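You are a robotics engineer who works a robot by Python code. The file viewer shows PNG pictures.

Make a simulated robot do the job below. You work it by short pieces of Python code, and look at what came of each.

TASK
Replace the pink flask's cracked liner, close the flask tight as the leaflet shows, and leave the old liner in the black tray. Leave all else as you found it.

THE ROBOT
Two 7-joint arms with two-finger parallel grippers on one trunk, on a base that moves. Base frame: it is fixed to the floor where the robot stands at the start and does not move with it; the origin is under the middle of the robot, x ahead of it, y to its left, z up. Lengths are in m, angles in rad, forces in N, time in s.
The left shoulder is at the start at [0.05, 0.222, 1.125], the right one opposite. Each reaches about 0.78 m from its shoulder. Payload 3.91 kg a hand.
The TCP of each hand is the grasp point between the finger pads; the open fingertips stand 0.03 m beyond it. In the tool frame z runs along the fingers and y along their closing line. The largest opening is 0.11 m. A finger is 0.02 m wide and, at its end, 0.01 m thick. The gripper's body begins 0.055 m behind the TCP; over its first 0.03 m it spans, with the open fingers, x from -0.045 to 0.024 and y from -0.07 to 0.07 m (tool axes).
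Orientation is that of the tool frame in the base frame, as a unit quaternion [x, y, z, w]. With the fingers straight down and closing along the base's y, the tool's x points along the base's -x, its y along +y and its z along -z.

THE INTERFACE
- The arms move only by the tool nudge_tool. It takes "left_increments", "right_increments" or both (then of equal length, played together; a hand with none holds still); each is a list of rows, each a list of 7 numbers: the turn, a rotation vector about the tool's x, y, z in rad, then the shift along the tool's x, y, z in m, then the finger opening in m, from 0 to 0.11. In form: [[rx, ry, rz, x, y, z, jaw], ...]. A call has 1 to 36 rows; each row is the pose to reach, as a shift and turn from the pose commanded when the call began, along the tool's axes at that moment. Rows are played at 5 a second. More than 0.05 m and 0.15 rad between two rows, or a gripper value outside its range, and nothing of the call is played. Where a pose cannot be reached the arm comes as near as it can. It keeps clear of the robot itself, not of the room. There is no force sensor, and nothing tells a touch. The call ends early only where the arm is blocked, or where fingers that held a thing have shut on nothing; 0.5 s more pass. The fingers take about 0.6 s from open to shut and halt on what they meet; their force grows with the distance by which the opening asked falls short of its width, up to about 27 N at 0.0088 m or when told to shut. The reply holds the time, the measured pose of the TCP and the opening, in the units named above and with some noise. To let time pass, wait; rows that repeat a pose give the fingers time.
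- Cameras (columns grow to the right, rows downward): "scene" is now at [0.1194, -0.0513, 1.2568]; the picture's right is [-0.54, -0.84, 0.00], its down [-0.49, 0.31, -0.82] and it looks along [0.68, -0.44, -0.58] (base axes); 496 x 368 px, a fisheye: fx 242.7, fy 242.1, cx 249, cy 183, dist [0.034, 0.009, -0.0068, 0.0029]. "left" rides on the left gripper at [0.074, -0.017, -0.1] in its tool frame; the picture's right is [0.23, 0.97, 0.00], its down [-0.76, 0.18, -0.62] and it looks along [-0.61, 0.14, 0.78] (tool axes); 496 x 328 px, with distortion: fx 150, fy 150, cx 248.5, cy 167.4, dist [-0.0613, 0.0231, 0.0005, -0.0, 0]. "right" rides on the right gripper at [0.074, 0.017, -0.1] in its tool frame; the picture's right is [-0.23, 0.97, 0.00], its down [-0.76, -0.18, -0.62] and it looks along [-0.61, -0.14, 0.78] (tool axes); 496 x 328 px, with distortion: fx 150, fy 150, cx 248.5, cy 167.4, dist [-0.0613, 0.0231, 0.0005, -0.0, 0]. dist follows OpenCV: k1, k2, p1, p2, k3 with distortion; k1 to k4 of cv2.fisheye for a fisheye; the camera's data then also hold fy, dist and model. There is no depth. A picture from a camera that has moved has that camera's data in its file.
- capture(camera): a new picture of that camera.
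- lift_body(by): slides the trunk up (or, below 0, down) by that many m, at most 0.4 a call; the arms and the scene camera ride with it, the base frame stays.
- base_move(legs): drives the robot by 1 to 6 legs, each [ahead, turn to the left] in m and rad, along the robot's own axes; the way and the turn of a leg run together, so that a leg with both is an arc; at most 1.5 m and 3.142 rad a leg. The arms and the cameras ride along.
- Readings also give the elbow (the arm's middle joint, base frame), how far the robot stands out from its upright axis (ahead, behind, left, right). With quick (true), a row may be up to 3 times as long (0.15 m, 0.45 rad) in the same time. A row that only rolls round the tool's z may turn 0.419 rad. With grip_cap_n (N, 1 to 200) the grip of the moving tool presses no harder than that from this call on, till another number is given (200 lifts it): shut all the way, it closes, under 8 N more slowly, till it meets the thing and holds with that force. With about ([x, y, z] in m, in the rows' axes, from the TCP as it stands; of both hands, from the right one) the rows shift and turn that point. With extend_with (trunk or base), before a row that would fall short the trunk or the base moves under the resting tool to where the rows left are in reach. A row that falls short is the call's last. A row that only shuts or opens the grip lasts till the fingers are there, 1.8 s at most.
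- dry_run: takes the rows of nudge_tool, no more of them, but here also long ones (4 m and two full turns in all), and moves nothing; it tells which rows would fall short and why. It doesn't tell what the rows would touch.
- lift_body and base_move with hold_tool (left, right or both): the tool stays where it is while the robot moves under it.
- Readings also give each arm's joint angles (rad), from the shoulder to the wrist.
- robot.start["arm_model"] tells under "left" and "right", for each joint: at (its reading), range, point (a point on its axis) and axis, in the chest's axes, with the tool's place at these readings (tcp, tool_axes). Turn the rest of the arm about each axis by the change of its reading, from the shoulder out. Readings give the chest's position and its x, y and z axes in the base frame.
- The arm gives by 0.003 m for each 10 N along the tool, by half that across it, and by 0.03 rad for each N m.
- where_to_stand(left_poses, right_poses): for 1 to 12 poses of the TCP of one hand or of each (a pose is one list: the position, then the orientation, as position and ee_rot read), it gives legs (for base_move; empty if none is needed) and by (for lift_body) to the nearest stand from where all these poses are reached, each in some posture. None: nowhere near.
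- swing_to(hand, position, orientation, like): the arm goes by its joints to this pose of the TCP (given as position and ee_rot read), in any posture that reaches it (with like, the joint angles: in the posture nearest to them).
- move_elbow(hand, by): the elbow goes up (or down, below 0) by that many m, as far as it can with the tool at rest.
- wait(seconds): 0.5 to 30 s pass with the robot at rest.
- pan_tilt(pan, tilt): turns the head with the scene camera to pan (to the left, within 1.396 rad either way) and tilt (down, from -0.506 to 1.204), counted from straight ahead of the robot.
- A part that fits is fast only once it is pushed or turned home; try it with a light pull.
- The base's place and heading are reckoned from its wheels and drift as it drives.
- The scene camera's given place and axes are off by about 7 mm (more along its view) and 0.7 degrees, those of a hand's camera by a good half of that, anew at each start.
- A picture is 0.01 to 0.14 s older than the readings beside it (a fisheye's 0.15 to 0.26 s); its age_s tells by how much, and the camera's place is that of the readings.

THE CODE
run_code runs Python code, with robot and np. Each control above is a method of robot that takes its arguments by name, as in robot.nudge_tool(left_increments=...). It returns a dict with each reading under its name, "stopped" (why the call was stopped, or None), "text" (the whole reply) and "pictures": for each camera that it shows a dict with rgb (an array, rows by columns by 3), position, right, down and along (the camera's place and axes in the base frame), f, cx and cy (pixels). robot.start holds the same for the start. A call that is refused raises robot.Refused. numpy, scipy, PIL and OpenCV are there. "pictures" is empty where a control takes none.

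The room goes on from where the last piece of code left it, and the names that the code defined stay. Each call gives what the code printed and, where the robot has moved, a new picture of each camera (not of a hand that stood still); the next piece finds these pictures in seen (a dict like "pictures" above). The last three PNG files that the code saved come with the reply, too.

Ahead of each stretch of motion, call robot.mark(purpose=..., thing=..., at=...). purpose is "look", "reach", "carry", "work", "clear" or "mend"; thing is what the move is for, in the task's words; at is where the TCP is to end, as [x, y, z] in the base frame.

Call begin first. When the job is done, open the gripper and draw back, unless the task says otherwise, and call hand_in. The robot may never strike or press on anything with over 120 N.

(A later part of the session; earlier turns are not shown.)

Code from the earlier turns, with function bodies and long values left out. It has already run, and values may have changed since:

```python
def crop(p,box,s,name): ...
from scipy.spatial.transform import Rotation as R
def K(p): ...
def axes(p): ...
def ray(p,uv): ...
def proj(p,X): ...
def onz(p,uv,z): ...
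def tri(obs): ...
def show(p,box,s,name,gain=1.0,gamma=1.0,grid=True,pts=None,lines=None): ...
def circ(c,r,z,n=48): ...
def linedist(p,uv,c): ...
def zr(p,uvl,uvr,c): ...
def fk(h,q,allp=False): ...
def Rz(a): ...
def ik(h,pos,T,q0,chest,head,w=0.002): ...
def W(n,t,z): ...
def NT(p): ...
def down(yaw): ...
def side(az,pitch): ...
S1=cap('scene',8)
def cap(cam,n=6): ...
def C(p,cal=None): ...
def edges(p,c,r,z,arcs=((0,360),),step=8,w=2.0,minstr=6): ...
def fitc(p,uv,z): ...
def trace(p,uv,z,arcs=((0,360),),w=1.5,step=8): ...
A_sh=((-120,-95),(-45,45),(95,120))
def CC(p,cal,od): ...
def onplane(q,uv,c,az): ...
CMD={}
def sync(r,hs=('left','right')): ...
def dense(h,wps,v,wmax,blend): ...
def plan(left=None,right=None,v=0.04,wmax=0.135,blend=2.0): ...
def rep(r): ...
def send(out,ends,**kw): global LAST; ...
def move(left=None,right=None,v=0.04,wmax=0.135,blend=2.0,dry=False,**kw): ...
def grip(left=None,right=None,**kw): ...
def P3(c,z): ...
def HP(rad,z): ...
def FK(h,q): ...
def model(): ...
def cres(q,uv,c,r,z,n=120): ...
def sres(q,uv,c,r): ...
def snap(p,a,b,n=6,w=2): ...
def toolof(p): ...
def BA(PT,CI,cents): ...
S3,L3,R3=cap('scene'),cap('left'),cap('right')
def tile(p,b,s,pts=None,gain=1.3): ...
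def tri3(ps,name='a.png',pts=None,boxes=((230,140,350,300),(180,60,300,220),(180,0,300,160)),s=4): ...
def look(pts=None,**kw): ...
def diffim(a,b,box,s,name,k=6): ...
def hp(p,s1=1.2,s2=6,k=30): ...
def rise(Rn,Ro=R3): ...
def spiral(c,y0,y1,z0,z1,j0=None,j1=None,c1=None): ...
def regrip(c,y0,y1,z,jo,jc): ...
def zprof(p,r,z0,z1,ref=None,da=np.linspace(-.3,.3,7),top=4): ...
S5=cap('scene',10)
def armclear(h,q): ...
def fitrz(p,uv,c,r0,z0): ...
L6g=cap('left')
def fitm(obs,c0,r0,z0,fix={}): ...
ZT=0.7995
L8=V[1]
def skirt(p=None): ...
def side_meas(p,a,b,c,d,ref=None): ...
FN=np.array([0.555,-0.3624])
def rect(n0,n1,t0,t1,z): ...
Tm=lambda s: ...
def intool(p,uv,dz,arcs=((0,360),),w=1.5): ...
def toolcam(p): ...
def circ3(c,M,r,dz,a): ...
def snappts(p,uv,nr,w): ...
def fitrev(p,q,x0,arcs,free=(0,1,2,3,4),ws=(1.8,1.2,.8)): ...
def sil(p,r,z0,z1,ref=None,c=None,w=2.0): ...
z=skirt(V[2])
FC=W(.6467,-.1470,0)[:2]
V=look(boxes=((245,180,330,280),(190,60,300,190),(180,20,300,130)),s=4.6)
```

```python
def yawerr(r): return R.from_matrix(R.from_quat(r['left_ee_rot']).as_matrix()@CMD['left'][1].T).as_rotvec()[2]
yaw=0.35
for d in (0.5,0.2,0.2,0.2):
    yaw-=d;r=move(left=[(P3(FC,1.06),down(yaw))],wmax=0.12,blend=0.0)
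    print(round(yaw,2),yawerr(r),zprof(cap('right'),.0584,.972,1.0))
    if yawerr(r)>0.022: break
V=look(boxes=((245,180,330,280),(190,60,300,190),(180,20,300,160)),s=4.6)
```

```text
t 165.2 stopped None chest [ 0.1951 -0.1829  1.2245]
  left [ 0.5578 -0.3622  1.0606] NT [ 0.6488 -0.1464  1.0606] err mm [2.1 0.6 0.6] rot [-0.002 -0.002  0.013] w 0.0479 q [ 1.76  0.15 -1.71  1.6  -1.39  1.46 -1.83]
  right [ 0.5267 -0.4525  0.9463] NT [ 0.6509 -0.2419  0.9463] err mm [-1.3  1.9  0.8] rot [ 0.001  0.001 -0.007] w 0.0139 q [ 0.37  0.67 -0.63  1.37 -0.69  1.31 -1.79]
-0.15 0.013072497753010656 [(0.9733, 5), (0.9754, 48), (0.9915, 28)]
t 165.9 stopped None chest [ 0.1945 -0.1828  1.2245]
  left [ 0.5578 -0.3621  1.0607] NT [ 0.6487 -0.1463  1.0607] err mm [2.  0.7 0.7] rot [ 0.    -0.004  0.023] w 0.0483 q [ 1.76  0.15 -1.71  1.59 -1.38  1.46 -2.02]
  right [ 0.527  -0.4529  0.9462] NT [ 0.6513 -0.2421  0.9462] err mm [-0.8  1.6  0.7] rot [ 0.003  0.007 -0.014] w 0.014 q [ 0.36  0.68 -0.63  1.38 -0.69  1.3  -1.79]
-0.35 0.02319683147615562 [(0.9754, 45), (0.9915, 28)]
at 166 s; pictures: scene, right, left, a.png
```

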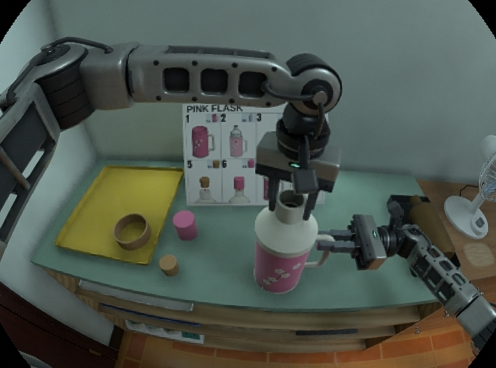

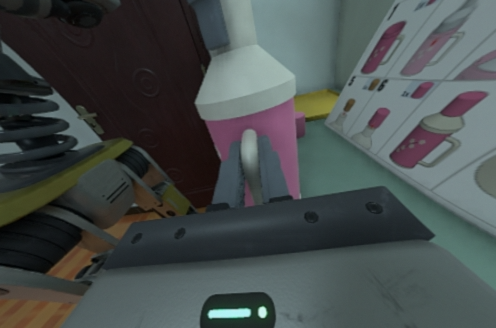

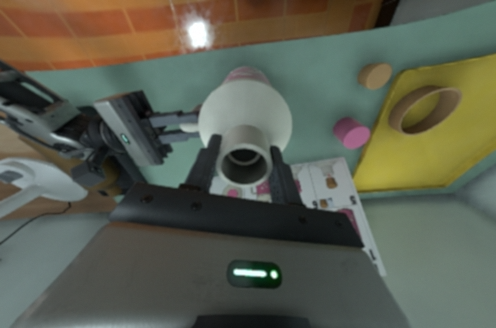

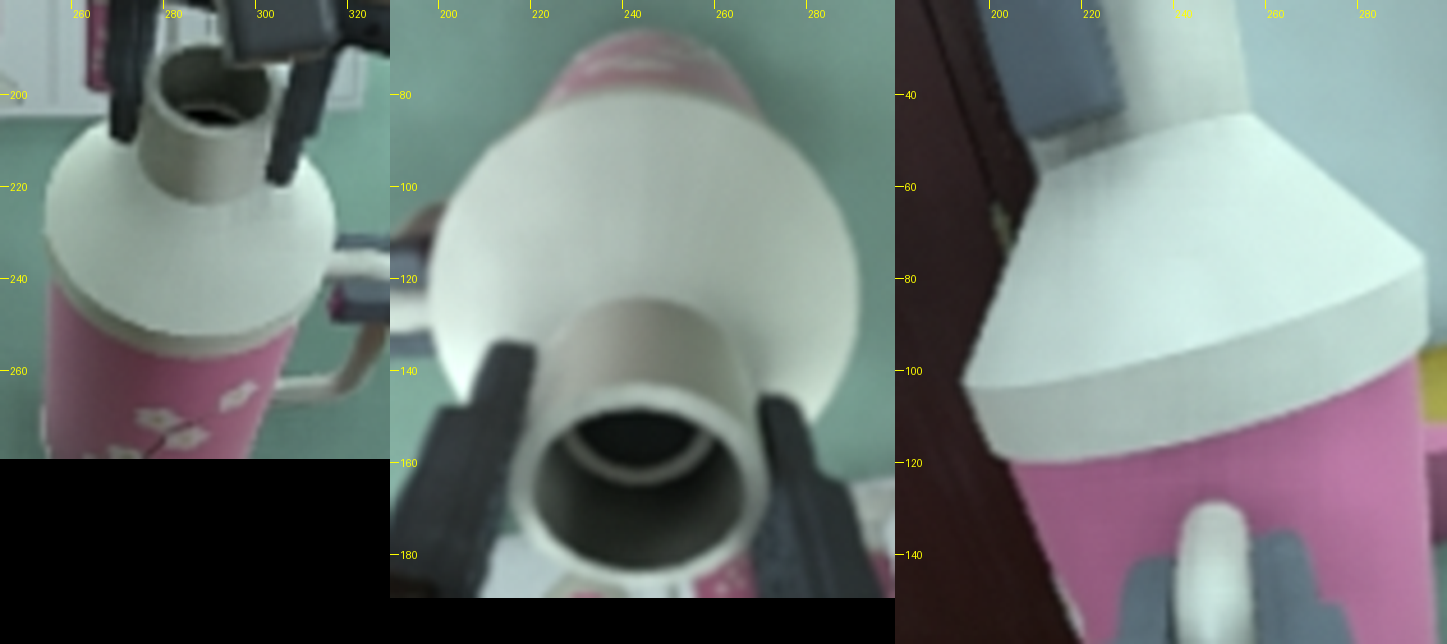

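```python
yaw-=0.15;r=move(left=[(P3(FC,1.06),down(yaw))],wmax=0.1,blend=0.0)
print(round(yaw,2),yawerr(r),zprof(cap('right'),.0584,.972,1.0))
S29=cap('scene',8)
e=trace(S29,[(159.5,262),(168,254.5),(176.5,261),(168,269)],ZT+.039,((100,260),));print(NT(P3(fitc(S29,e,ZT+.039)[0],0)))
```

```text
t 166.7 stopped None chest [ 0.1946 -0.1828  1.2245]
  left [ 0.5575 -0.3616  1.0613] NT [ 0.6483 -0.1459  1.0613] err mm [1.6 1.1 1.3] rot [-0.002 -0.002  0.015] w 0.0485 q [ 1.75  0.15 -1.7   1.6  -1.39  1.47 -2.18]
  right [ 0.5273 -0.4528  0.9456] NT [ 0.6516 -0.2419  0.9456] err mm [-0.6  1.8  0.1] rot [ 0.003  0.006 -0.015] w 0.014 q [ 0.36  0.68 -0.63  1.37 -0.69  1.3  -1.78]
-0.5 0.01531669468074431 [(0.9754, 47), (0.9915, 29)]
[0.6293 0.1129 0.    ]
at 167 s; pictures: scene, left
```

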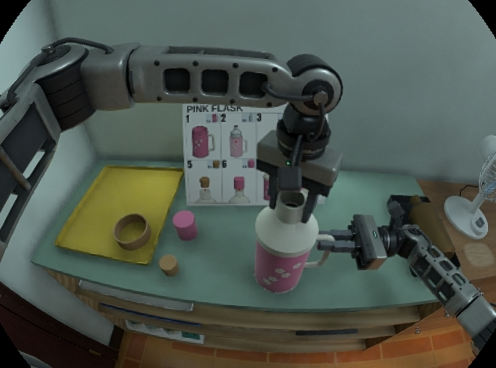

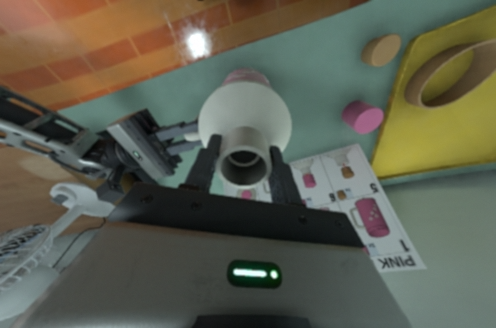

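```python
robot.mark(purpose='clear',thing="pink flask's shoulder",at=P3(FN,1.12).tolist())
grip(left=0.072)
KC=W(.630,.1138,0)[:2]
robot.mark(purpose='reach',thing="pink flask's cork",at=P3(KC,.855).tolist())
wp=[(P3(FC,1.115),down(-.45),None,.03),(W(.64,-.07,1.125),down(-.15)),(W(.632,.06,1.04),down(.35)),(P3(KC,.93),down(.7),.068),(P3(KC,.875),down(.75),None,.03),(P3(KC,.855),None,None,.012)]
r=move(left=wp)
V=look(circ(KC,.0213,ZT+.039),boxes=((120,170,240,330),(190,80,300,200),(180,0,300,160)));L30=V[1];R30=V[2];S30=V[0]
print(zprof(R30,.0584,.972,1.0))
CKM=[(.0213,-.04,95,265),(.0191,0,-60,60)]
for p in (L8,L30): print(fitrev(p,toolcam(p),[.001,.0005,.0565,0,0],CKM,free=(0,1,2),ws=(2.5,1.5,.8))[:2])
```

```text
t 167.4 stopped None chest [ 0.1949 -0.1831  1.2245]
  left [ 0.5569 -0.3634  1.0597] NT [ 0.6483 -0.1478  1.0597] err mm [ 1.6 -0.8 -0.3] rot [-0.002  0.     0.003] w 0.0722 q [ 1.75  0.15 -1.7   1.6  -1.39  1.47 -2.19]
  right [ 0.5281 -0.4528  0.9459] NT [ 0.6523 -0.2417  0.9459] err mm [0.2 2.1 0.4] rot [ 0.002  0.004 -0.006] w 0.0139 q [ 0.37  0.67 -0.63  1.36 -0.69  1.31 -1.79]
t 171.2 stopped None chest [ 0.1948 -0.1835  1.2235]
  left [ 0.6287 -0.1114  0.8557] NT [0.6283 0.1134 0.8557] err mm [-1.7 -0.4  0.7] rot [-0.001  0.002  0.001] w 0.0686 q [ 1.43  0.89 -2.02  1.9  -1.86  1.08 -1.27]
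  right [ 0.5278 -0.4529  0.9459] NT [ 0.6521 -0.2419  0.9459] err mm [-0.1  1.9  0.4] rot [ 0.003  0.006 -0.007] w 0.0139 q [ 0.37  0.68 -0.63  1.37 -0.69  1.31 -1.78]
[(0.9733, 5), (0.9754, 48), (0.9915, 29)]
(array([-0.0002,  0.0001,  0.0573,  0.    ,  0.    ]), 0.22)
(array([-0.0012, -0.0013,  0.0575,  0.    ,  0.    ]), 0.21)
at 171 s; pictures: scene, left, a.png
```

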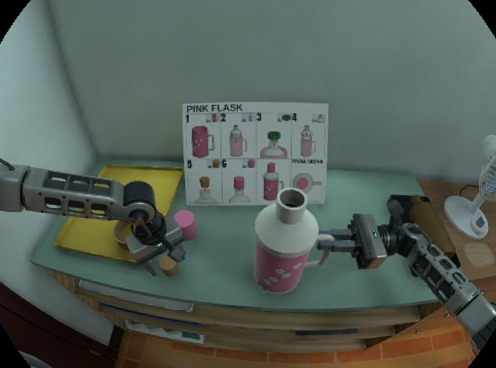

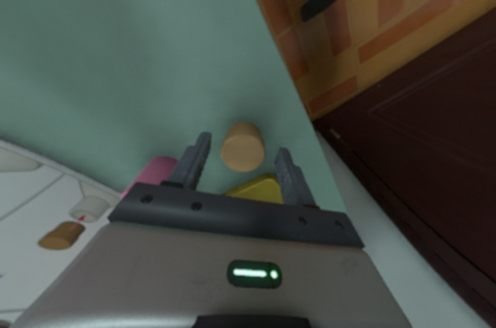

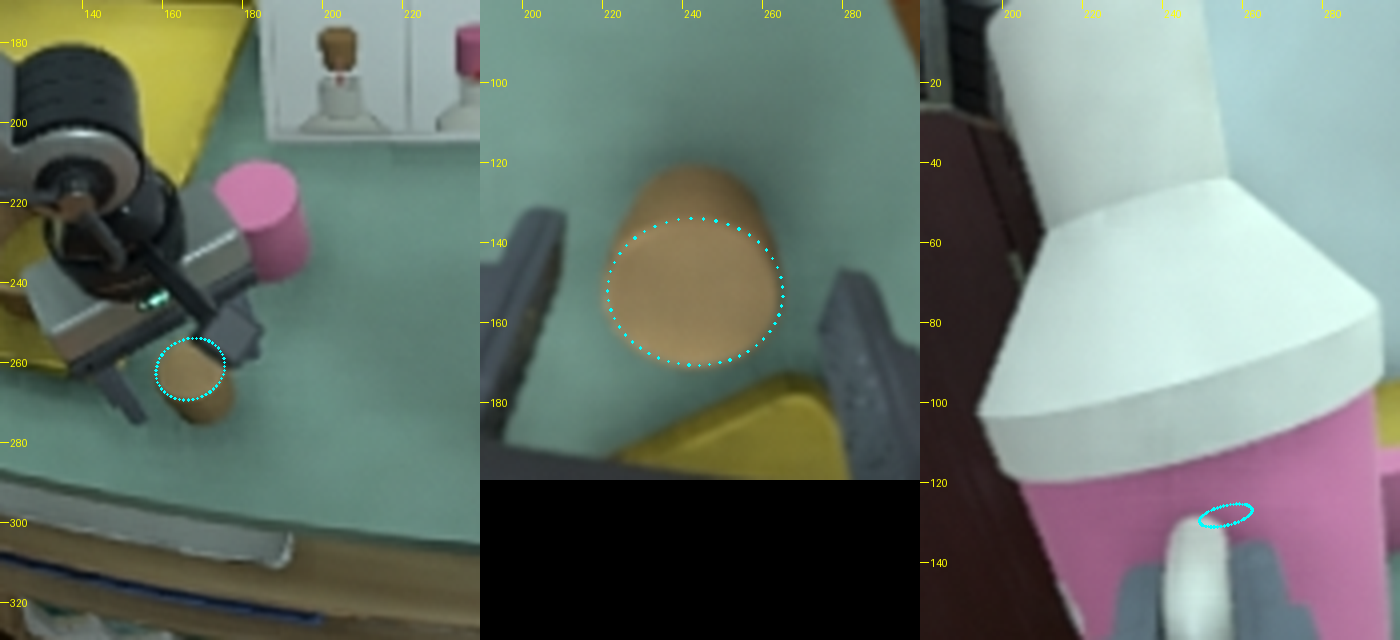

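```python
r=grip(left=0.025)
robot.mark(purpose='carry',thing="pink flask's cork",at=P3(FN,1.099).tolist())
FC=W(.6465,-.1470,0)[:2]
wp=[(P3(KC,.92),),(W(.632,.06,1.07),down(.95)),(W(.64,-.07,1.155),down(1.4)),(P3(FC,1.15),down(1.6)),(P3(FC,1.128),None,None,.012)]
r=move(left=wp)
S31,L31,R31=cap('scene',10),cap('left',10),cap('right',6)
tri3((S31,L31,R31),boxes=((265,155,325,235),(215,100,275,180),(180,0,255,80)),s=7)
q=toolcam(L31);o,T=toolof(L31)
ck=fitrev(L31,q,[-.001,.0005,.0575,0,0],CKM,free=(0,1,2),ws=(2.,1.2,.8));print(ck[:2])
nk=fitrev(L31,q,[0,.0005,o[2]-.991,0,0],[(.0584,0,-110,110)],free=(0,1),ws=(3,1.5,.8));print(nk[:2],NT(o+T@nk[0][:3]),NT(o+T@ck[0][:3]))
print('S cork',sil(S31,.021,1.098,1.108),'neck',sil(S31,.025,1.035,1.06),sil(S31,.0584,.98,.99))
```

```text
t 172.0 stopped None chest [ 0.1948 -0.1835  1.2235]
  left [ 0.6289 -0.1116  0.8556] NT [0.6286 0.1133 0.8556] err mm [-1.4 -0.5  0.6] rot [-0.001  0.002  0.001] w 0.0421 q [ 1.43  0.89 -2.02  1.9  -1.86  1.08 -1.27]
  right [ 0.5278 -0.4529  0.9459] NT [ 0.6521 -0.2419  0.9459] err mm [-0.1  1.9  0.4] rot [ 0.001  0.005 -0.003] w 0.0139 q [ 0.37  0.68 -0.63  1.37 -0.69  1.31 -1.78]
t 175.5 stopped None chest [ 0.1952 -0.183   1.2251]
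  left [ 0.5564 -0.3623  1.1262] NT [ 0.6475 -0.147   1.1262] err mm [ 1.   0.  -1.8] rot [-0.001  0.003 -0.001] w 0.0421 q [ 1.94  0.14 -1.7   1.55 -1.2   1.5  -0.15]
  right [ 0.5278 -0.4528  0.9459] NT [ 0.652  -0.2418  0.9459] err mm [-0.1  2.   0.4] rot [ 0.005  0.006 -0.003] w 0.0139 q [ 0.37  0.67 -0.63  1.36 -0.69  1.31 -1.79]
(array([-0.    ,  0.0002,  0.056 ,  0.    ,  0.    ]), 0.3)
(array([ 0.0007, -0.0013,  0.1362,  0.    ,  0.    ]), 0.16) [ 0.6494 -0.1464  0.991 ] [ 0.6481 -0.1459  1.0712]
S cork (np.float64(-1.9), np.float64(21.8)) neck (np.float64(-1.0), np.float64(24.2)) (np.float64(-0.7), np.float64(57.7))
at 176 s; pictures: scene, left, a.png
```

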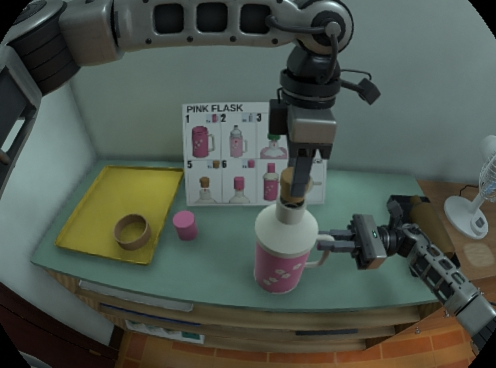

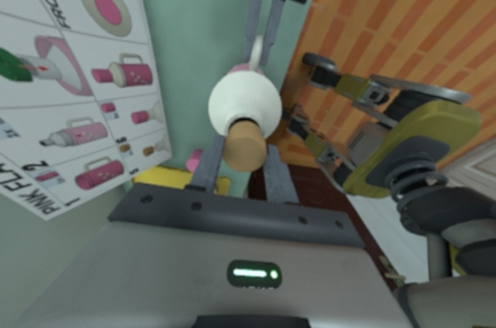

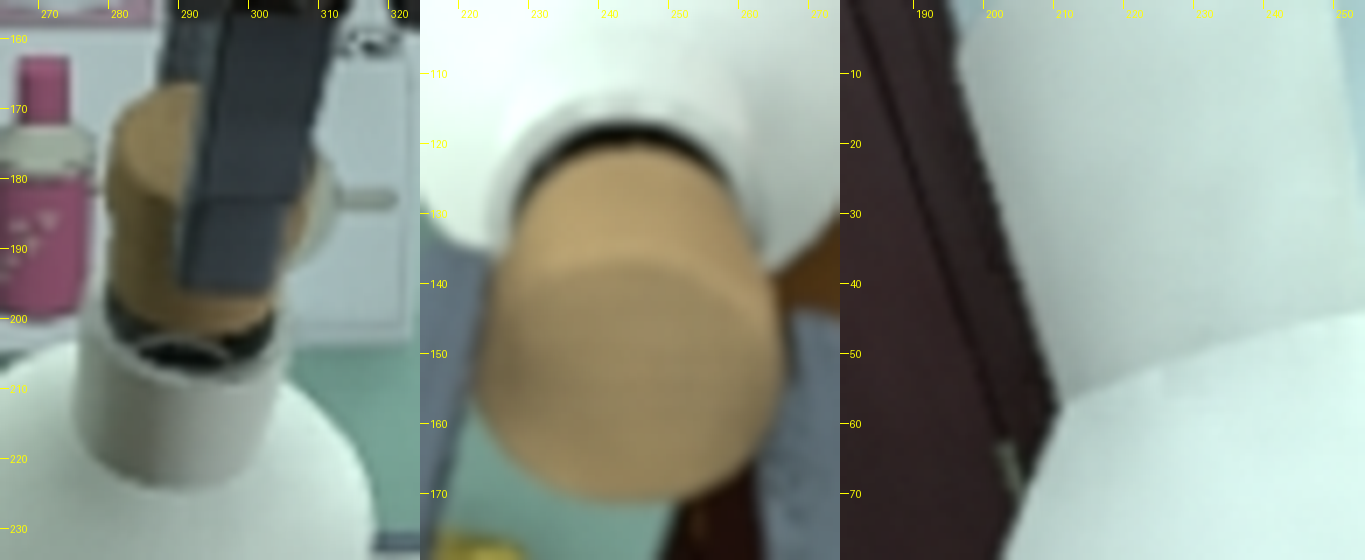

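```python
FC=W(.6476,-.1474,0)[:2]
robot.mark(purpose='work',thing="pink flask's cork",at=P3(FN,1.098).tolist())
r=move(left=[(P3(FC,1.122),None,None,.007),(P3(FC,1.104),None,None,.008),(P3(FC,1.0915),None,None,.004)],blend=1.0)
def corkstate():
    S_,L_=cap('scene',10),cap('left',10);q=toolcam(L_);o,T=toolof(L_)
    ck=fitrev(L_,q,[0,.0003,.0565,0,0],[(.0213,-.04,95,265),(.0213,-.04,-45,45)],free=(0,1,2),ws=(2.,1.2,.8))
    nk=fitrev(L_,q,[0,.0003,o[2]-.991,0,0],[(.0584,0,-100,100)],free=(0,1,2),ws=(3,1.5,.8))
    print('cork',ck[:2],'shoulder',nk[:2])
    tri3((S5,S_),boxes=((268,172,322,232),)*2,s=12);tri3((L6g,L_),'b.png',boxes=((210,105,280,180),)*2,s=10)
    return S_,L_
S32,L32=corkstate()
q=toolcam(L6g);print('orig',fitrev(L6g,q,[0,.0003,.055,0,0],[(.0213,-.04,95,265),(.0213,-.04,-45,45)],free=(0,1,2),ws=(2.,1.2,.8))[:2],fitrev(L6g,q,[0,.0003,.106,0,0],[(.0584,0,-100,100)],free=(0,1,2),ws=(3,1.5,.8))[:2])
```

```text
t 177.3 stopped None chest [ 0.1942 -0.1831  1.2259]
  left [ 0.5574 -0.3632  1.0972] NT [ 0.6487 -0.1475  1.0972] err mm [ 1.1 -0.1  5.7] rot [ 0.003 -0.002 -0.003] w 0.0421 q [ 1.91  0.13 -1.76  1.57 -1.24  1.44 -0.14]
  right [ 0.5278 -0.4529  0.9458] NT [ 0.6521 -0.2419  0.9458] err mm [-0.1  1.9  0.3] rot [ 0.003  0.005 -0.005] w 0.0139 q [ 0.37  0.67 -0.63  1.36 -0.69  1.31 -1.79]
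cork (array([-0.0038,  0.0006,  0.0602,  0.    ,  0.    ]), 0.28) shoulder (array([-0.0003,  0.0005,  0.1058,  0.    ,  0.    ]), 0.19)
orig (array([ 0.0004, -0.0005,  0.0556,  0.    ,  0.    ]), 0.32) (array([ 0.0008, -0.0003,  0.1076,  0.    ,  0.    ]), 0.3)
at 177 s; pictures: scene, left, a.png, b.png
```

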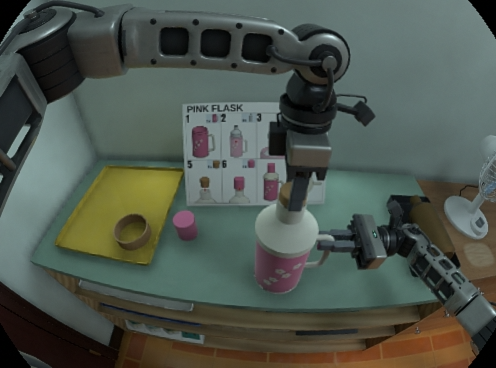

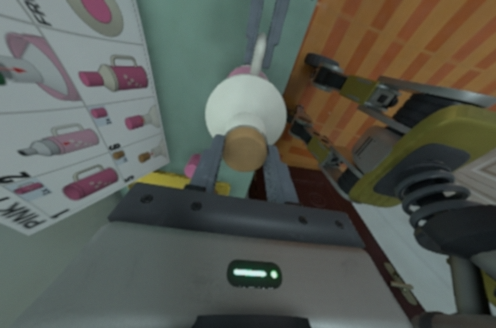

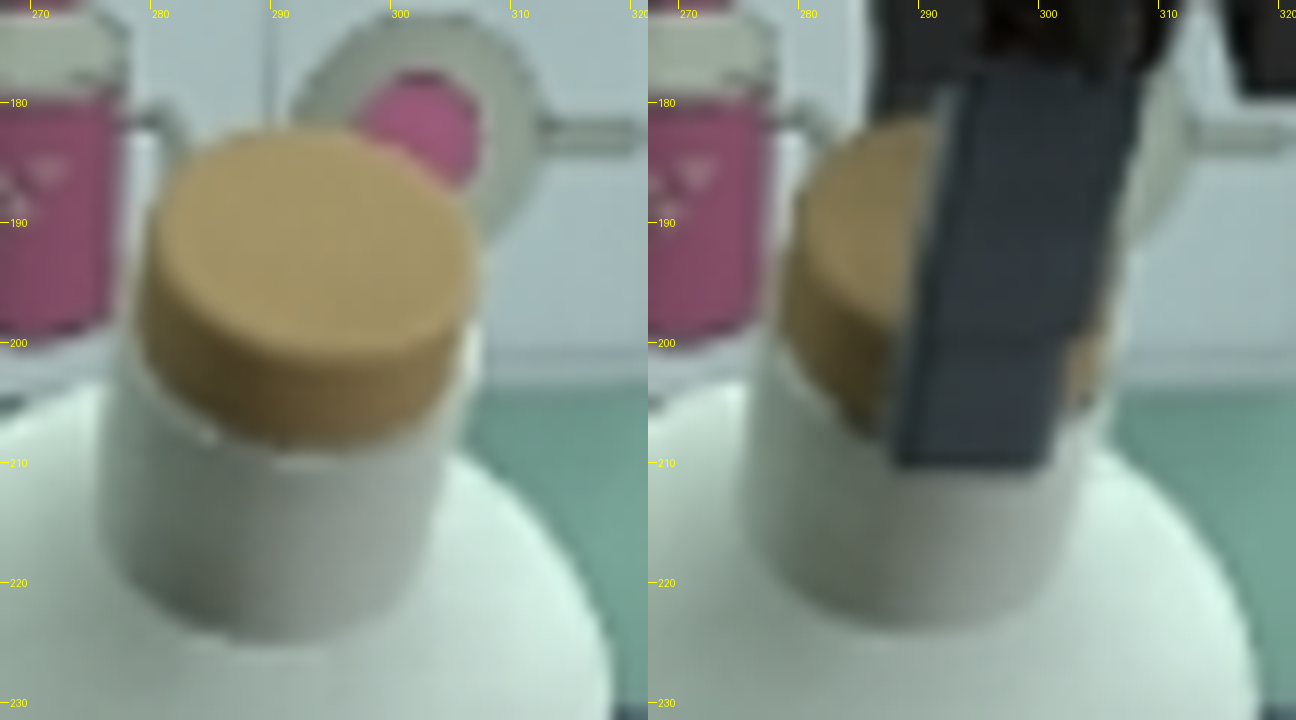

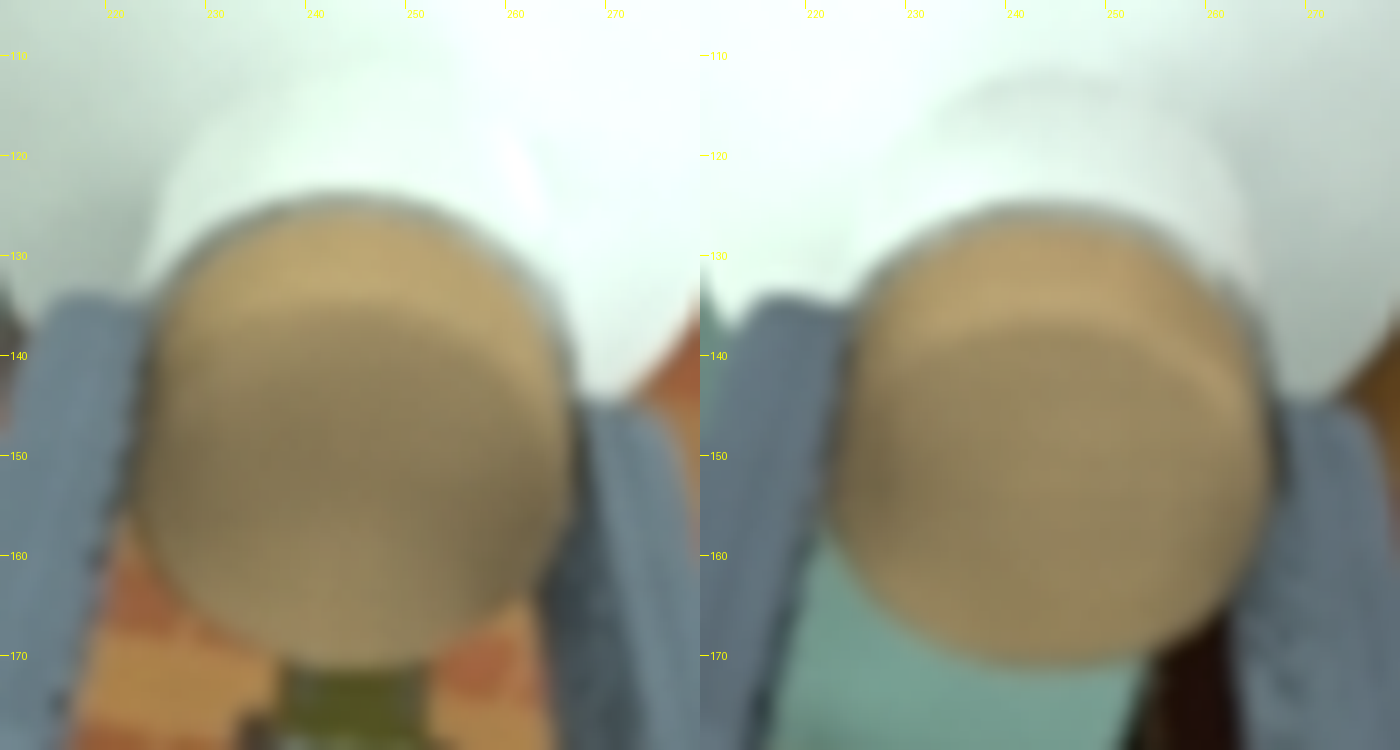

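```python
r=move(left=[(P3(FC,1.1003),None,None,.005)],blend=1.0)
S33,L33=corkstate()
tri3((L32,L33),'b.png',boxes=((210,105,280,180),)*2,s=10)
for p in (L32,L33): print(snap(p,(240,124.3),(249,124.3),10,1.5).mean(0),snap(p,(240,171.5),(249,171.5),10,1.5).mean(0))
```

```text
t 178.2 stopped None chest [ 0.1949 -0.1839  1.2243]
  left [ 0.5576 -0.3635  1.0977] NT [ 0.649  -0.1477  1.0977] err mm [ 1.4 -0.3 -2.6] rot [ 0.003  0.001 -0.001] w 0.0421 q [ 1.91  0.13 -1.76  1.57 -1.23  1.44 -0.14]
  right [ 0.5277 -0.4528  0.946 ] NT [ 0.6519 -0.2418  0.946 ] err mm [-0.2  1.9  0.5] rot [ 0.003  0.009 -0.004] w 0.0139 q [ 0.37  0.67 -0.63  1.37 -0.69  1.31 -1.78]
cork (array([-0.0039,  0.0006,  0.0604,  0.    ,  0.    ]), 0.29) shoulder (array([-0.0002,  0.0005,  0.1056,  0.    ,  0.    ]), 0.19)
[244.5  124.56] [244.5  171.52]
[244.5  124.56] [244.5  171.51]
at 178 s; pictures: scene, right, a.png, b.png
```

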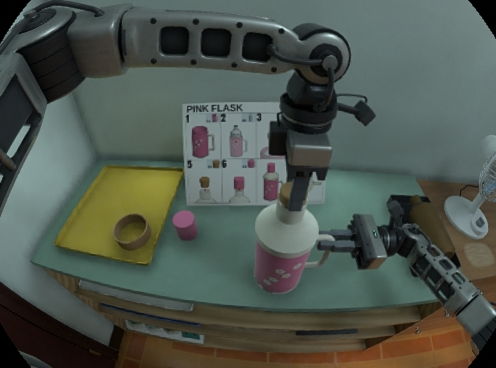

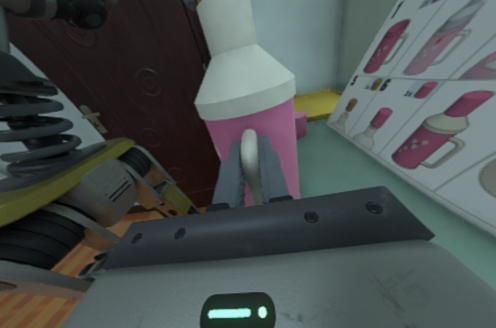

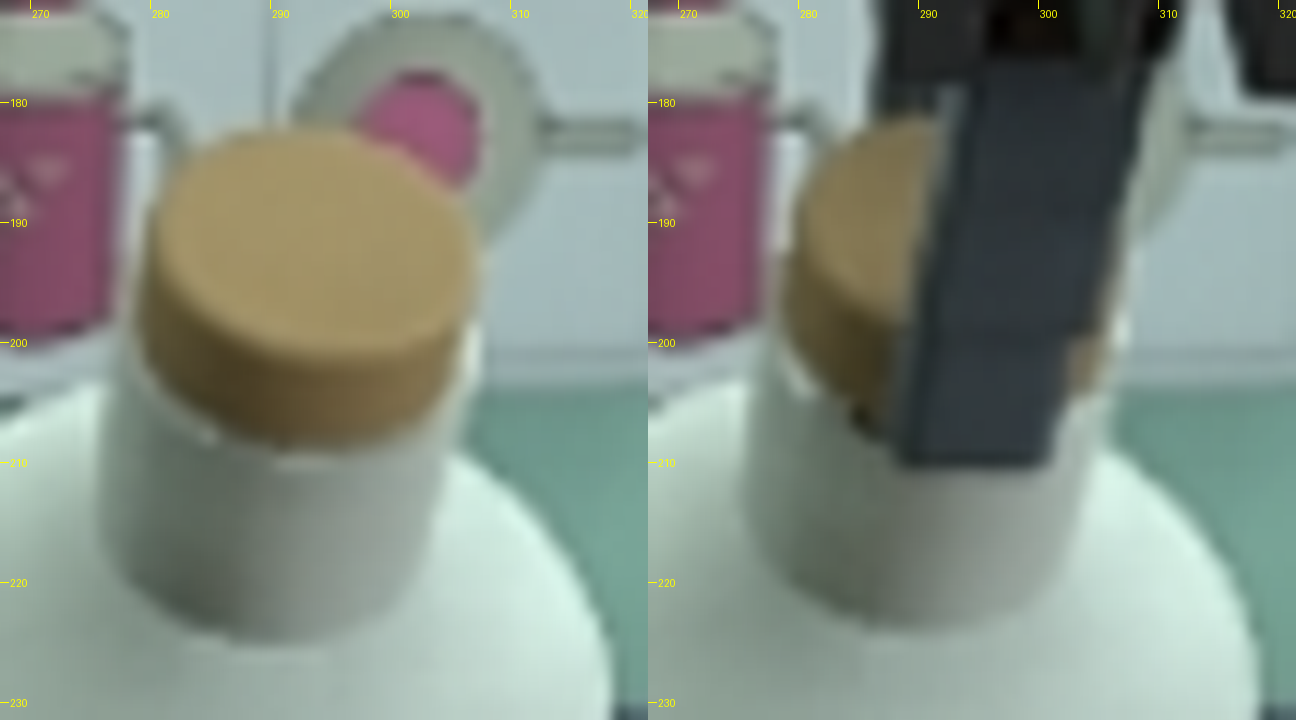

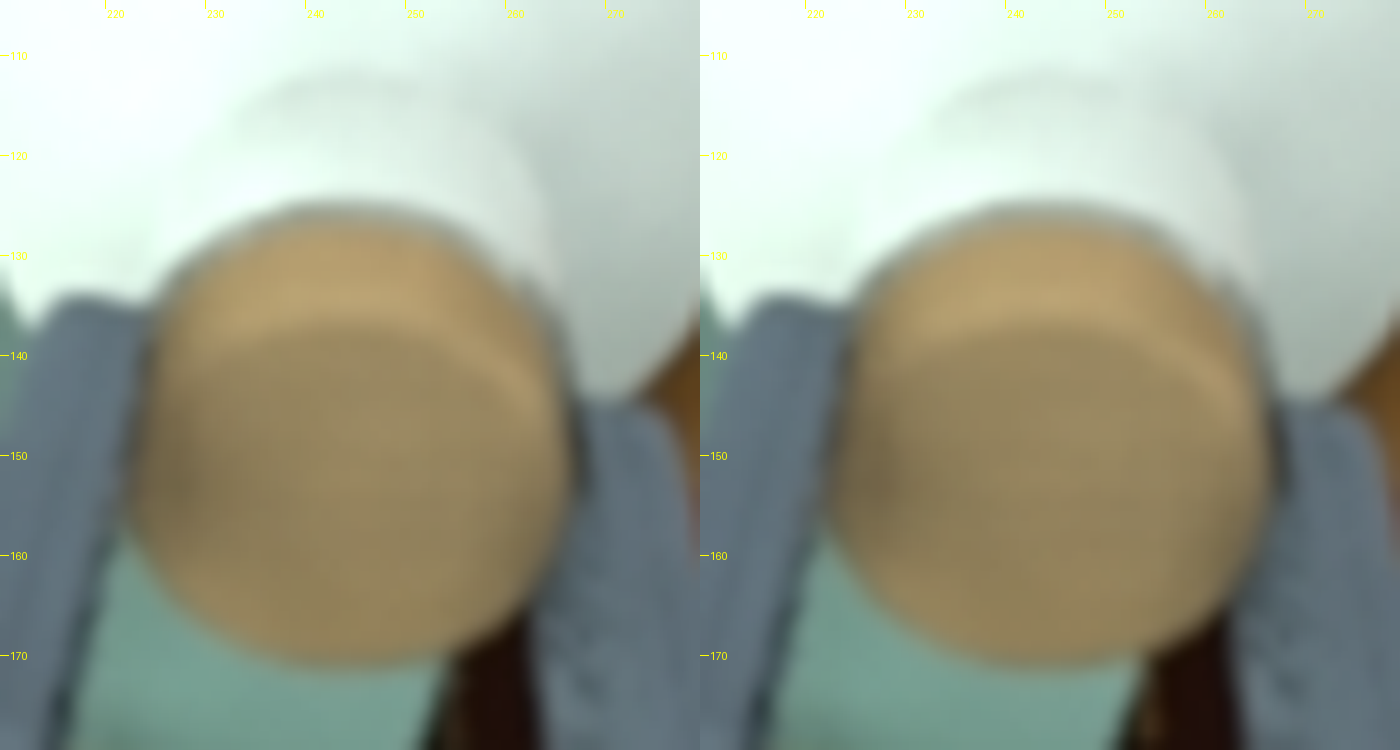

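```python
robot.mark(purpose='clear',thing="pink flask's cork",at=P3(FN,1.14).tolist())
grip(left=0.07)
UC=W(.751,.1003,0)[:2]
robot.mark(purpose='reach',thing="pink flask's cup",at=P3(UC,.838).tolist())
wp=[(P3(FC,1.14),down(1.65),None,.03),(W(.68,-.07,1.14),down(2.05)),(W(.738,.07,1.03),down(2.75),.082),(P3(UC,.93),down(3.14)),(P3(UC,.865),None,None,.03),(P3(UC,.838),None,None,.014)]
r=move(left=wp)
V=look(boxes=((160,160,320,290),(190,80,300,210),(180,0,300,130)));S34,L34,R34=V
CPM=[(.0289,-.06,120,240),(.0289,0,-70,70)]
for p in (L3,L34): print(fitrev(p,toolcam(p),[.000,.0005,.039,0,0],CPM,free=(0,1,2),ws=(2.5,1.5,.8))[:2])
S34=cap('scene',10)
for p in (S5,S34):
    e=trace(p,[(254.3,226),(262,210.3),(317.7,229),(288,253.2),(266,248)],.991,A_sh);c,_=fitc(p,e,.9911)
    print(NT(P3(c,0)),'cork top',fitrz(p,trace(p,[(280.3,190),(292,182),(307.3,193.2),(295.5,201)],1.08),c,.021,1.08))
```

```text
t 178.9 stopped None chest [ 0.1946 -0.1838  1.2246]
  left [ 0.5588 -0.3646  1.0991] NT [ 0.6505 -0.1483  1.0991] err mm [ 2.9 -0.9 -1.2] rot [0.001 0.002 0.001] w 0.0701 q [ 1.91  0.13 -1.76  1.56 -1.23  1.44 -0.14]
  right [ 0.5267 -0.4529  0.9462] NT [ 0.651  -0.2422  0.9462] err mm [-1.1  1.5  0.7] rot [ 0.002  0.004 -0.002] w 0.0139 q [ 0.37  0.67 -0.63  1.36 -0.69  1.31 -1.79]
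t 182.9 stopped None chest [ 0.1948 -0.1832  1.226 ]
  left [ 0.7393 -0.1661  0.8377] NT [0.751  0.1005 0.8377] err mm [ 0.   0.2 -0.3] rot [ 0.002  0.002 -0.002] w 0.0807 q [ 1.47  0.54 -2.13  1.29 -1.48  0.97  0.76]
  right [ 0.5269 -0.453   0.9462] NT [ 0.6513 -0.2423  0.9462] err mm [-0.9  1.5  0.7] rot [-0.001  0.005 -0.001] w 0.0139 q [ 0.37  0.67 -0.63  1.36 -0.69  1.32 -1.79]
(array([-0.0013,  0.0006,  0.0419,  0.    ,  0.    ]), 0.45)
(array([-0.0003,  0.0008,  0.0399,  0.    ,  0.    ]), 0.43)
[ 0.6474 -0.1482  0.    ] cork top (array([0.0215, 1.0807]), np.float64(0.8194998857707281))
[ 0.6484 -0.1474  0.    ] cork top (array([0.0216, 1.0808]), np.float64(0.5584216678917061))
at 183 s; pictures: scene, right, left, a.png
```

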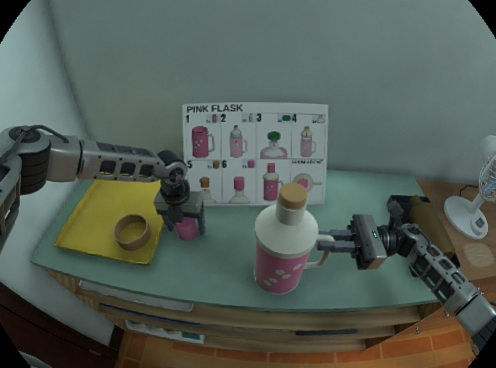

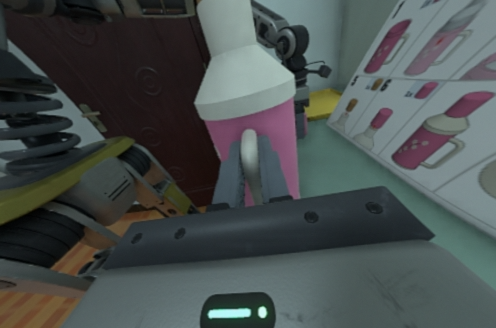

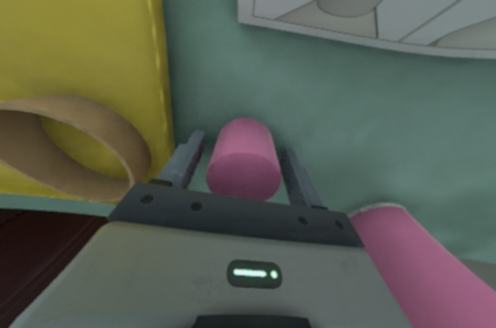

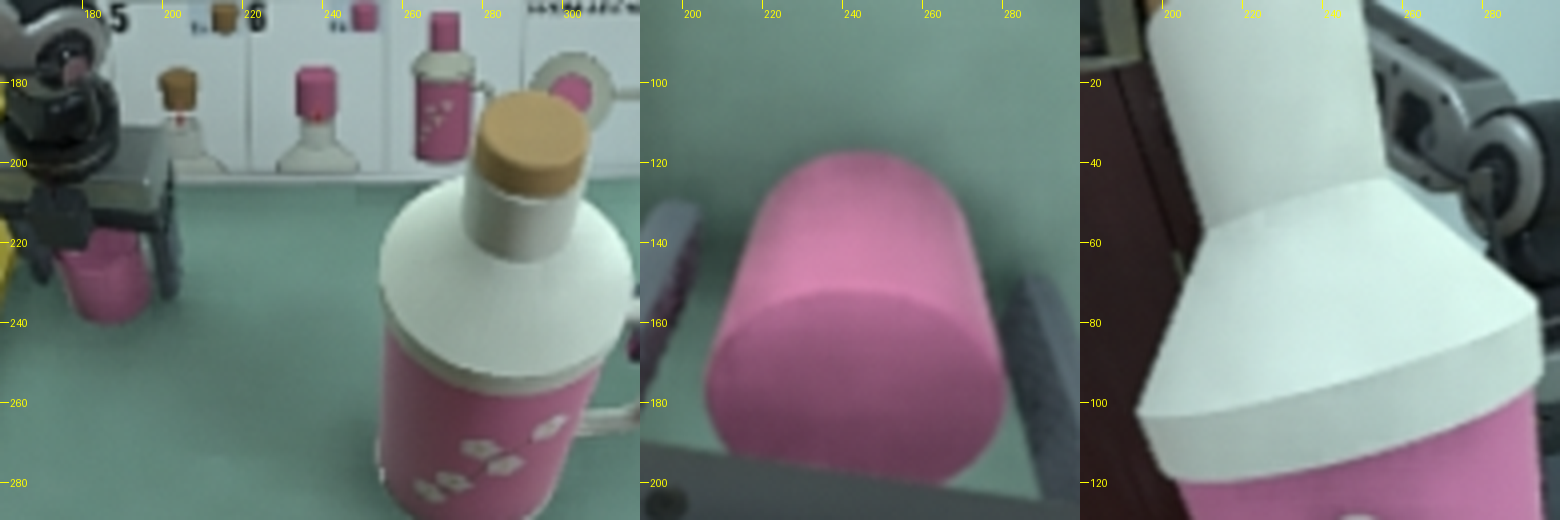

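```python
r=grip(left=0.045)
robot.mark(purpose='carry',thing="pink flask's cup",at=P3(FN,1.074).tolist())
FC=W(.6467,-.1470,0)[:2]
wp=[(P3(UC,.90),down(3.16)),(W(.742,.08,1.03),down(3.5)),(W(.70,-.03,1.15),down(4.1)),(P3(FC,1.16),down(4.6)),(P3(FC,1.13),down(4.72),None,.02),(P3(FC,1.111),None,None,.01)]
r=move(left=wp)
S35,L35,R35=cap('scene',10),cap('left',10),cap('right',8)
tri3((S35,L35,R35),boxes=((262,150,325,235),(205,100,285,185),(175,0,260,85)),s=6.4)
q=toolcam(L35);o,T=toolof(L35)
ck=fitrev(L35,q,[0,.0005,.04,0,0],CPM,free=(0,1,2),ws=(2.,1.2,.8));print(ck[:2])
nk=fitrev(L35,q,[0,.0005,o[2]-.991,0,0],[(.0584,0,-105,105)],free=(0,1),ws=(3,1.5,.8));print(nk[:2],NT(o+T@nk[0][:3]),NT(o+T@ck[0][:3]))
print('S cup',sil(S35,.0289,1.08,1.12),'neck',sil(S35,.025,1.032,1.045),sil(S35,.0584,.98,.99),'ref',sil(S1,.0289,1.04,1.08),sil(S1,.0584,.98,.99))
```

```text
t 183.5 stopped None chest [ 0.1948 -0.1832  1.226 ]
  left [ 0.7395 -0.167   0.8374] NT [0.7515 0.0997 0.8374] err mm [ 0.5 -0.6 -0.6] rot [ 0.002  0.002 -0.002] w 0.0574 q [ 1.48  0.54 -2.13  1.29 -1.48  0.97  0.76]
  right [ 0.5269 -0.453   0.9462] NT [ 0.6513 -0.2423  0.9462] err mm [-0.9  1.5  0.7] rot [-0.001  0.005 -0.001] w 0.0139 q [ 0.37  0.67 -0.63  1.36 -0.69  1.32 -1.79]
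t 187.6 stopped None chest [ 0.1949 -0.1832  1.2263]
  left [ 0.557  -0.3638  1.1115] NT [ 0.6486 -0.1482  1.1115] err mm [ 1.9 -1.2  0.5] rot [ 0.003 -0.002  0.001] w 0.0574 q [ 2.15  0.07 -2.    1.57 -0.96  1.25  2.87]
  right [ 0.5269 -0.453   0.9462] NT [ 0.6513 -0.2423  0.9462] err mm [-0.9  1.5  0.7] rot [-0.     0.004 -0.002] w 0.0139 q [ 0.37  0.67 -0.63  1.36 -0.69  1.32 -1.79]
(array([-0.0017,  0.0008,  0.0435,  0.    ,  0.    ]), 0.49)
(array([ 0.0001, -0.0005,  0.1213,  0.    ,  0.    ]), 0.29) [ 0.6474 -0.1473  0.991 ] [ 0.6487 -0.1492  1.0689]
S cup (np.float64(-0.2), np.float64(29.0)) neck (np.float64(-0.5), np.float64(23.9)) (np.float64(-0.4), np.float64(58.0)) ref (np.float64(-0.6), np.float64(28.6)) (np.float64(-0.4), np.float64(57.9))
at 188 s; pictures: scene, left, a.png
```

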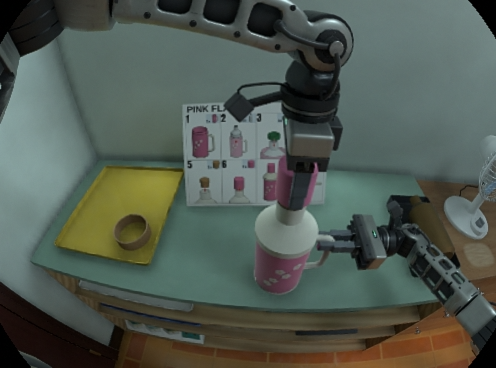

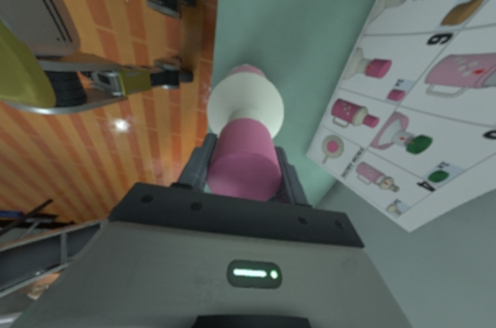

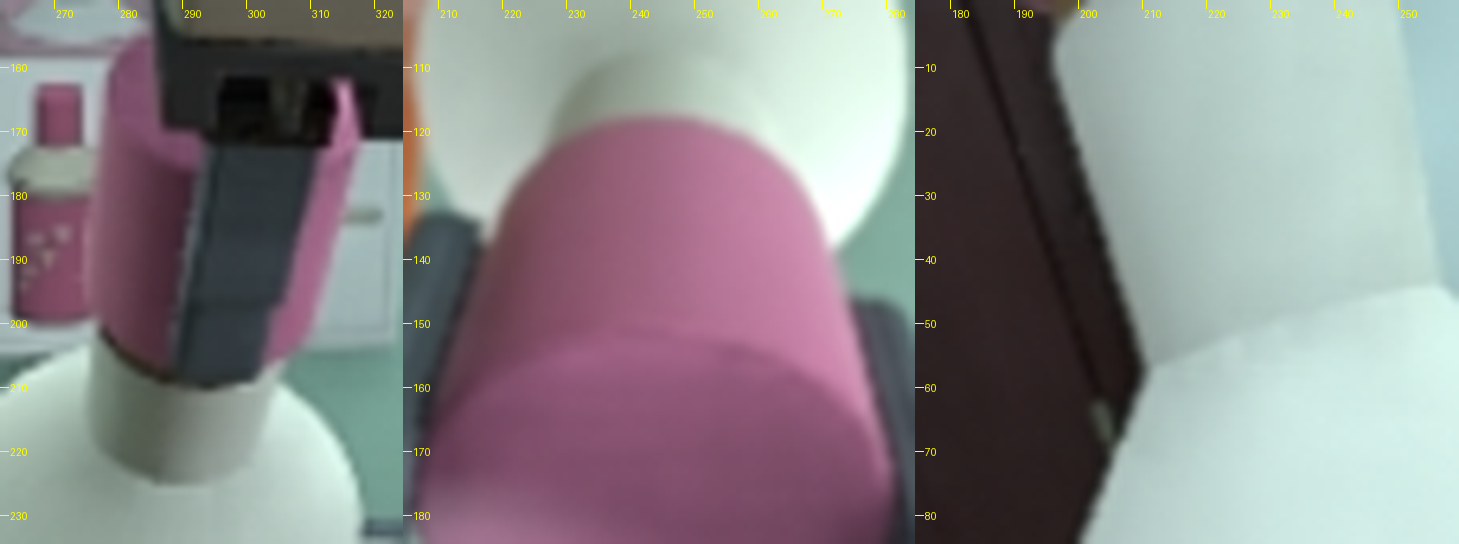

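```python
FC=W(.6459,-.1475,0)[:2]
r=move(left=[(P3(FC,1.107),None,None,.004),(P3(FC,1.099),None,None,.004)],blend=1.0)
if r['left_position'][2]<1.1015:
    r=move(left=[(P3(FC,1.080),None,None,.008),(P3(FC,1.0735),None,None,.004)],blend=1.0)
V=look(boxes=((262,165,325,250),(205,100,285,185),(185,0,270,85)),s=6.4)
print(zprof(V[2],.0289,1.026,1.06))
```

```text
t 188.8 stopped None chest [ 0.1949 -0.1832  1.2263]
  left [ 0.5572 -0.3629  1.0986] NT [ 0.6485 -0.1472  1.0986] err mm [ 2.6  0.3 -0.4] rot [ 0.002 -0.004  0.001] w 0.0574 q [ 2.13  0.06 -2.02  1.59 -0.98  1.22  2.88]
  right [ 0.5268 -0.4529  0.9463] NT [ 0.6511 -0.2422  0.9463] err mm [-1.   1.5  0.8] rot [ 0.001  0.003 -0.001] w 0.0139 q [ 0.37  0.67 -0.63  1.36 -0.69  1.32 -1.79]
t 190.2 stopped None chest [ 0.1949 -0.183   1.2263]
  left [ 0.5558 -0.3632  1.075 ] NT [ 0.6472 -0.148   1.075 ] err mm [ 1.3 -0.5  1.5] rot [ 0.004 -0.001  0.001] w 0.0574 q [ 2.09  0.05 -2.05  1.59 -1.01  1.17  2.9 ]
  right [ 0.5266 -0.4531  0.9462] NT [ 0.651  -0.2425  0.9462] err mm [-1.2  1.3  0.7] rot [ 0.     0.002 -0.   ] w 0.0139 q [ 0.37  0.67 -0.63  1.36 -0.69  1.32 -1.79]
[(1.0268, 26), (1.0319, 11), (1.0362, 31)]
at 190 s; pictures: scene, left, a.png
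```

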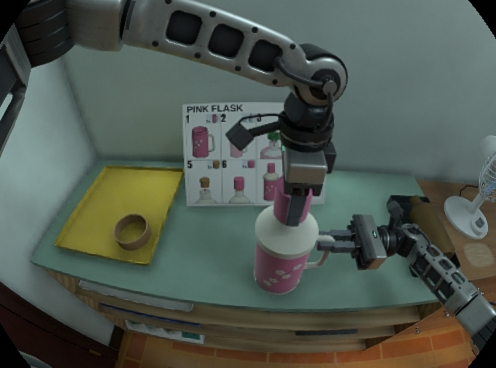

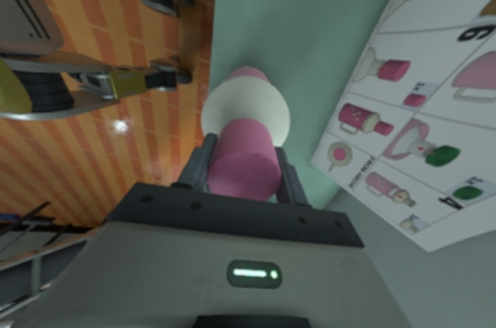

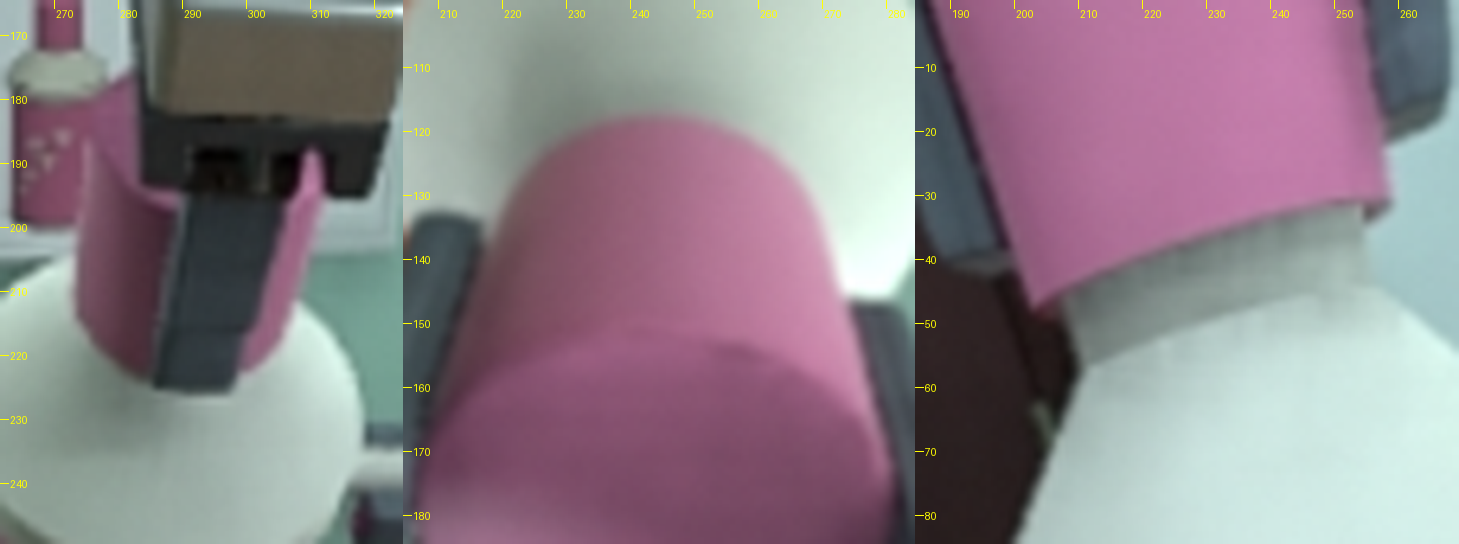

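```python
robot.mark(purpose='work',thing="pink flask's cup",at=P3(FN,1.068).tolist())
FC=W(.6467,-.1473,0)[:2]
r=move(left=spiral(FC,4.72,-1.15,1.0715,1.068),wmax=0.36,blend=1.0)
V=look(boxes=((262,165,325,250),(205,100,285,185),(185,0,270,85)),s=6.4)
print(zprof(V[2],.0289,1.026,1.06),zprof(V[2],.0584,.972,1.0))
```

```text
t 194.2 stopped None chest [ 0.1939 -0.1832  1.2231]
  left [ 0.5572 -0.3621  1.0711] NT [ 0.6482 -0.1465  1.0711] err mm [1.5 0.8 3.1] rot [ 0.002  0.004 -0.   ] w 0.0574 q [ 1.7   0.16 -1.61  1.59 -1.44  1.55 -2.84]
  right [ 0.5269 -0.4529  0.9462] NT [ 0.6512 -0.2422  0.9462] err mm [-0.9  1.6  0.7] rot [-0.003  0.004 -0.003] w 0.0139 q [ 0.37  0.68 -0.63  1.37 -0.69  1.31 -1.78]
[(1.0268, 38), (1.0323, 37)] [(0.9754, 46), (0.9916, 27)]
at 194 s; pictures: scene, right, left, a.png
```

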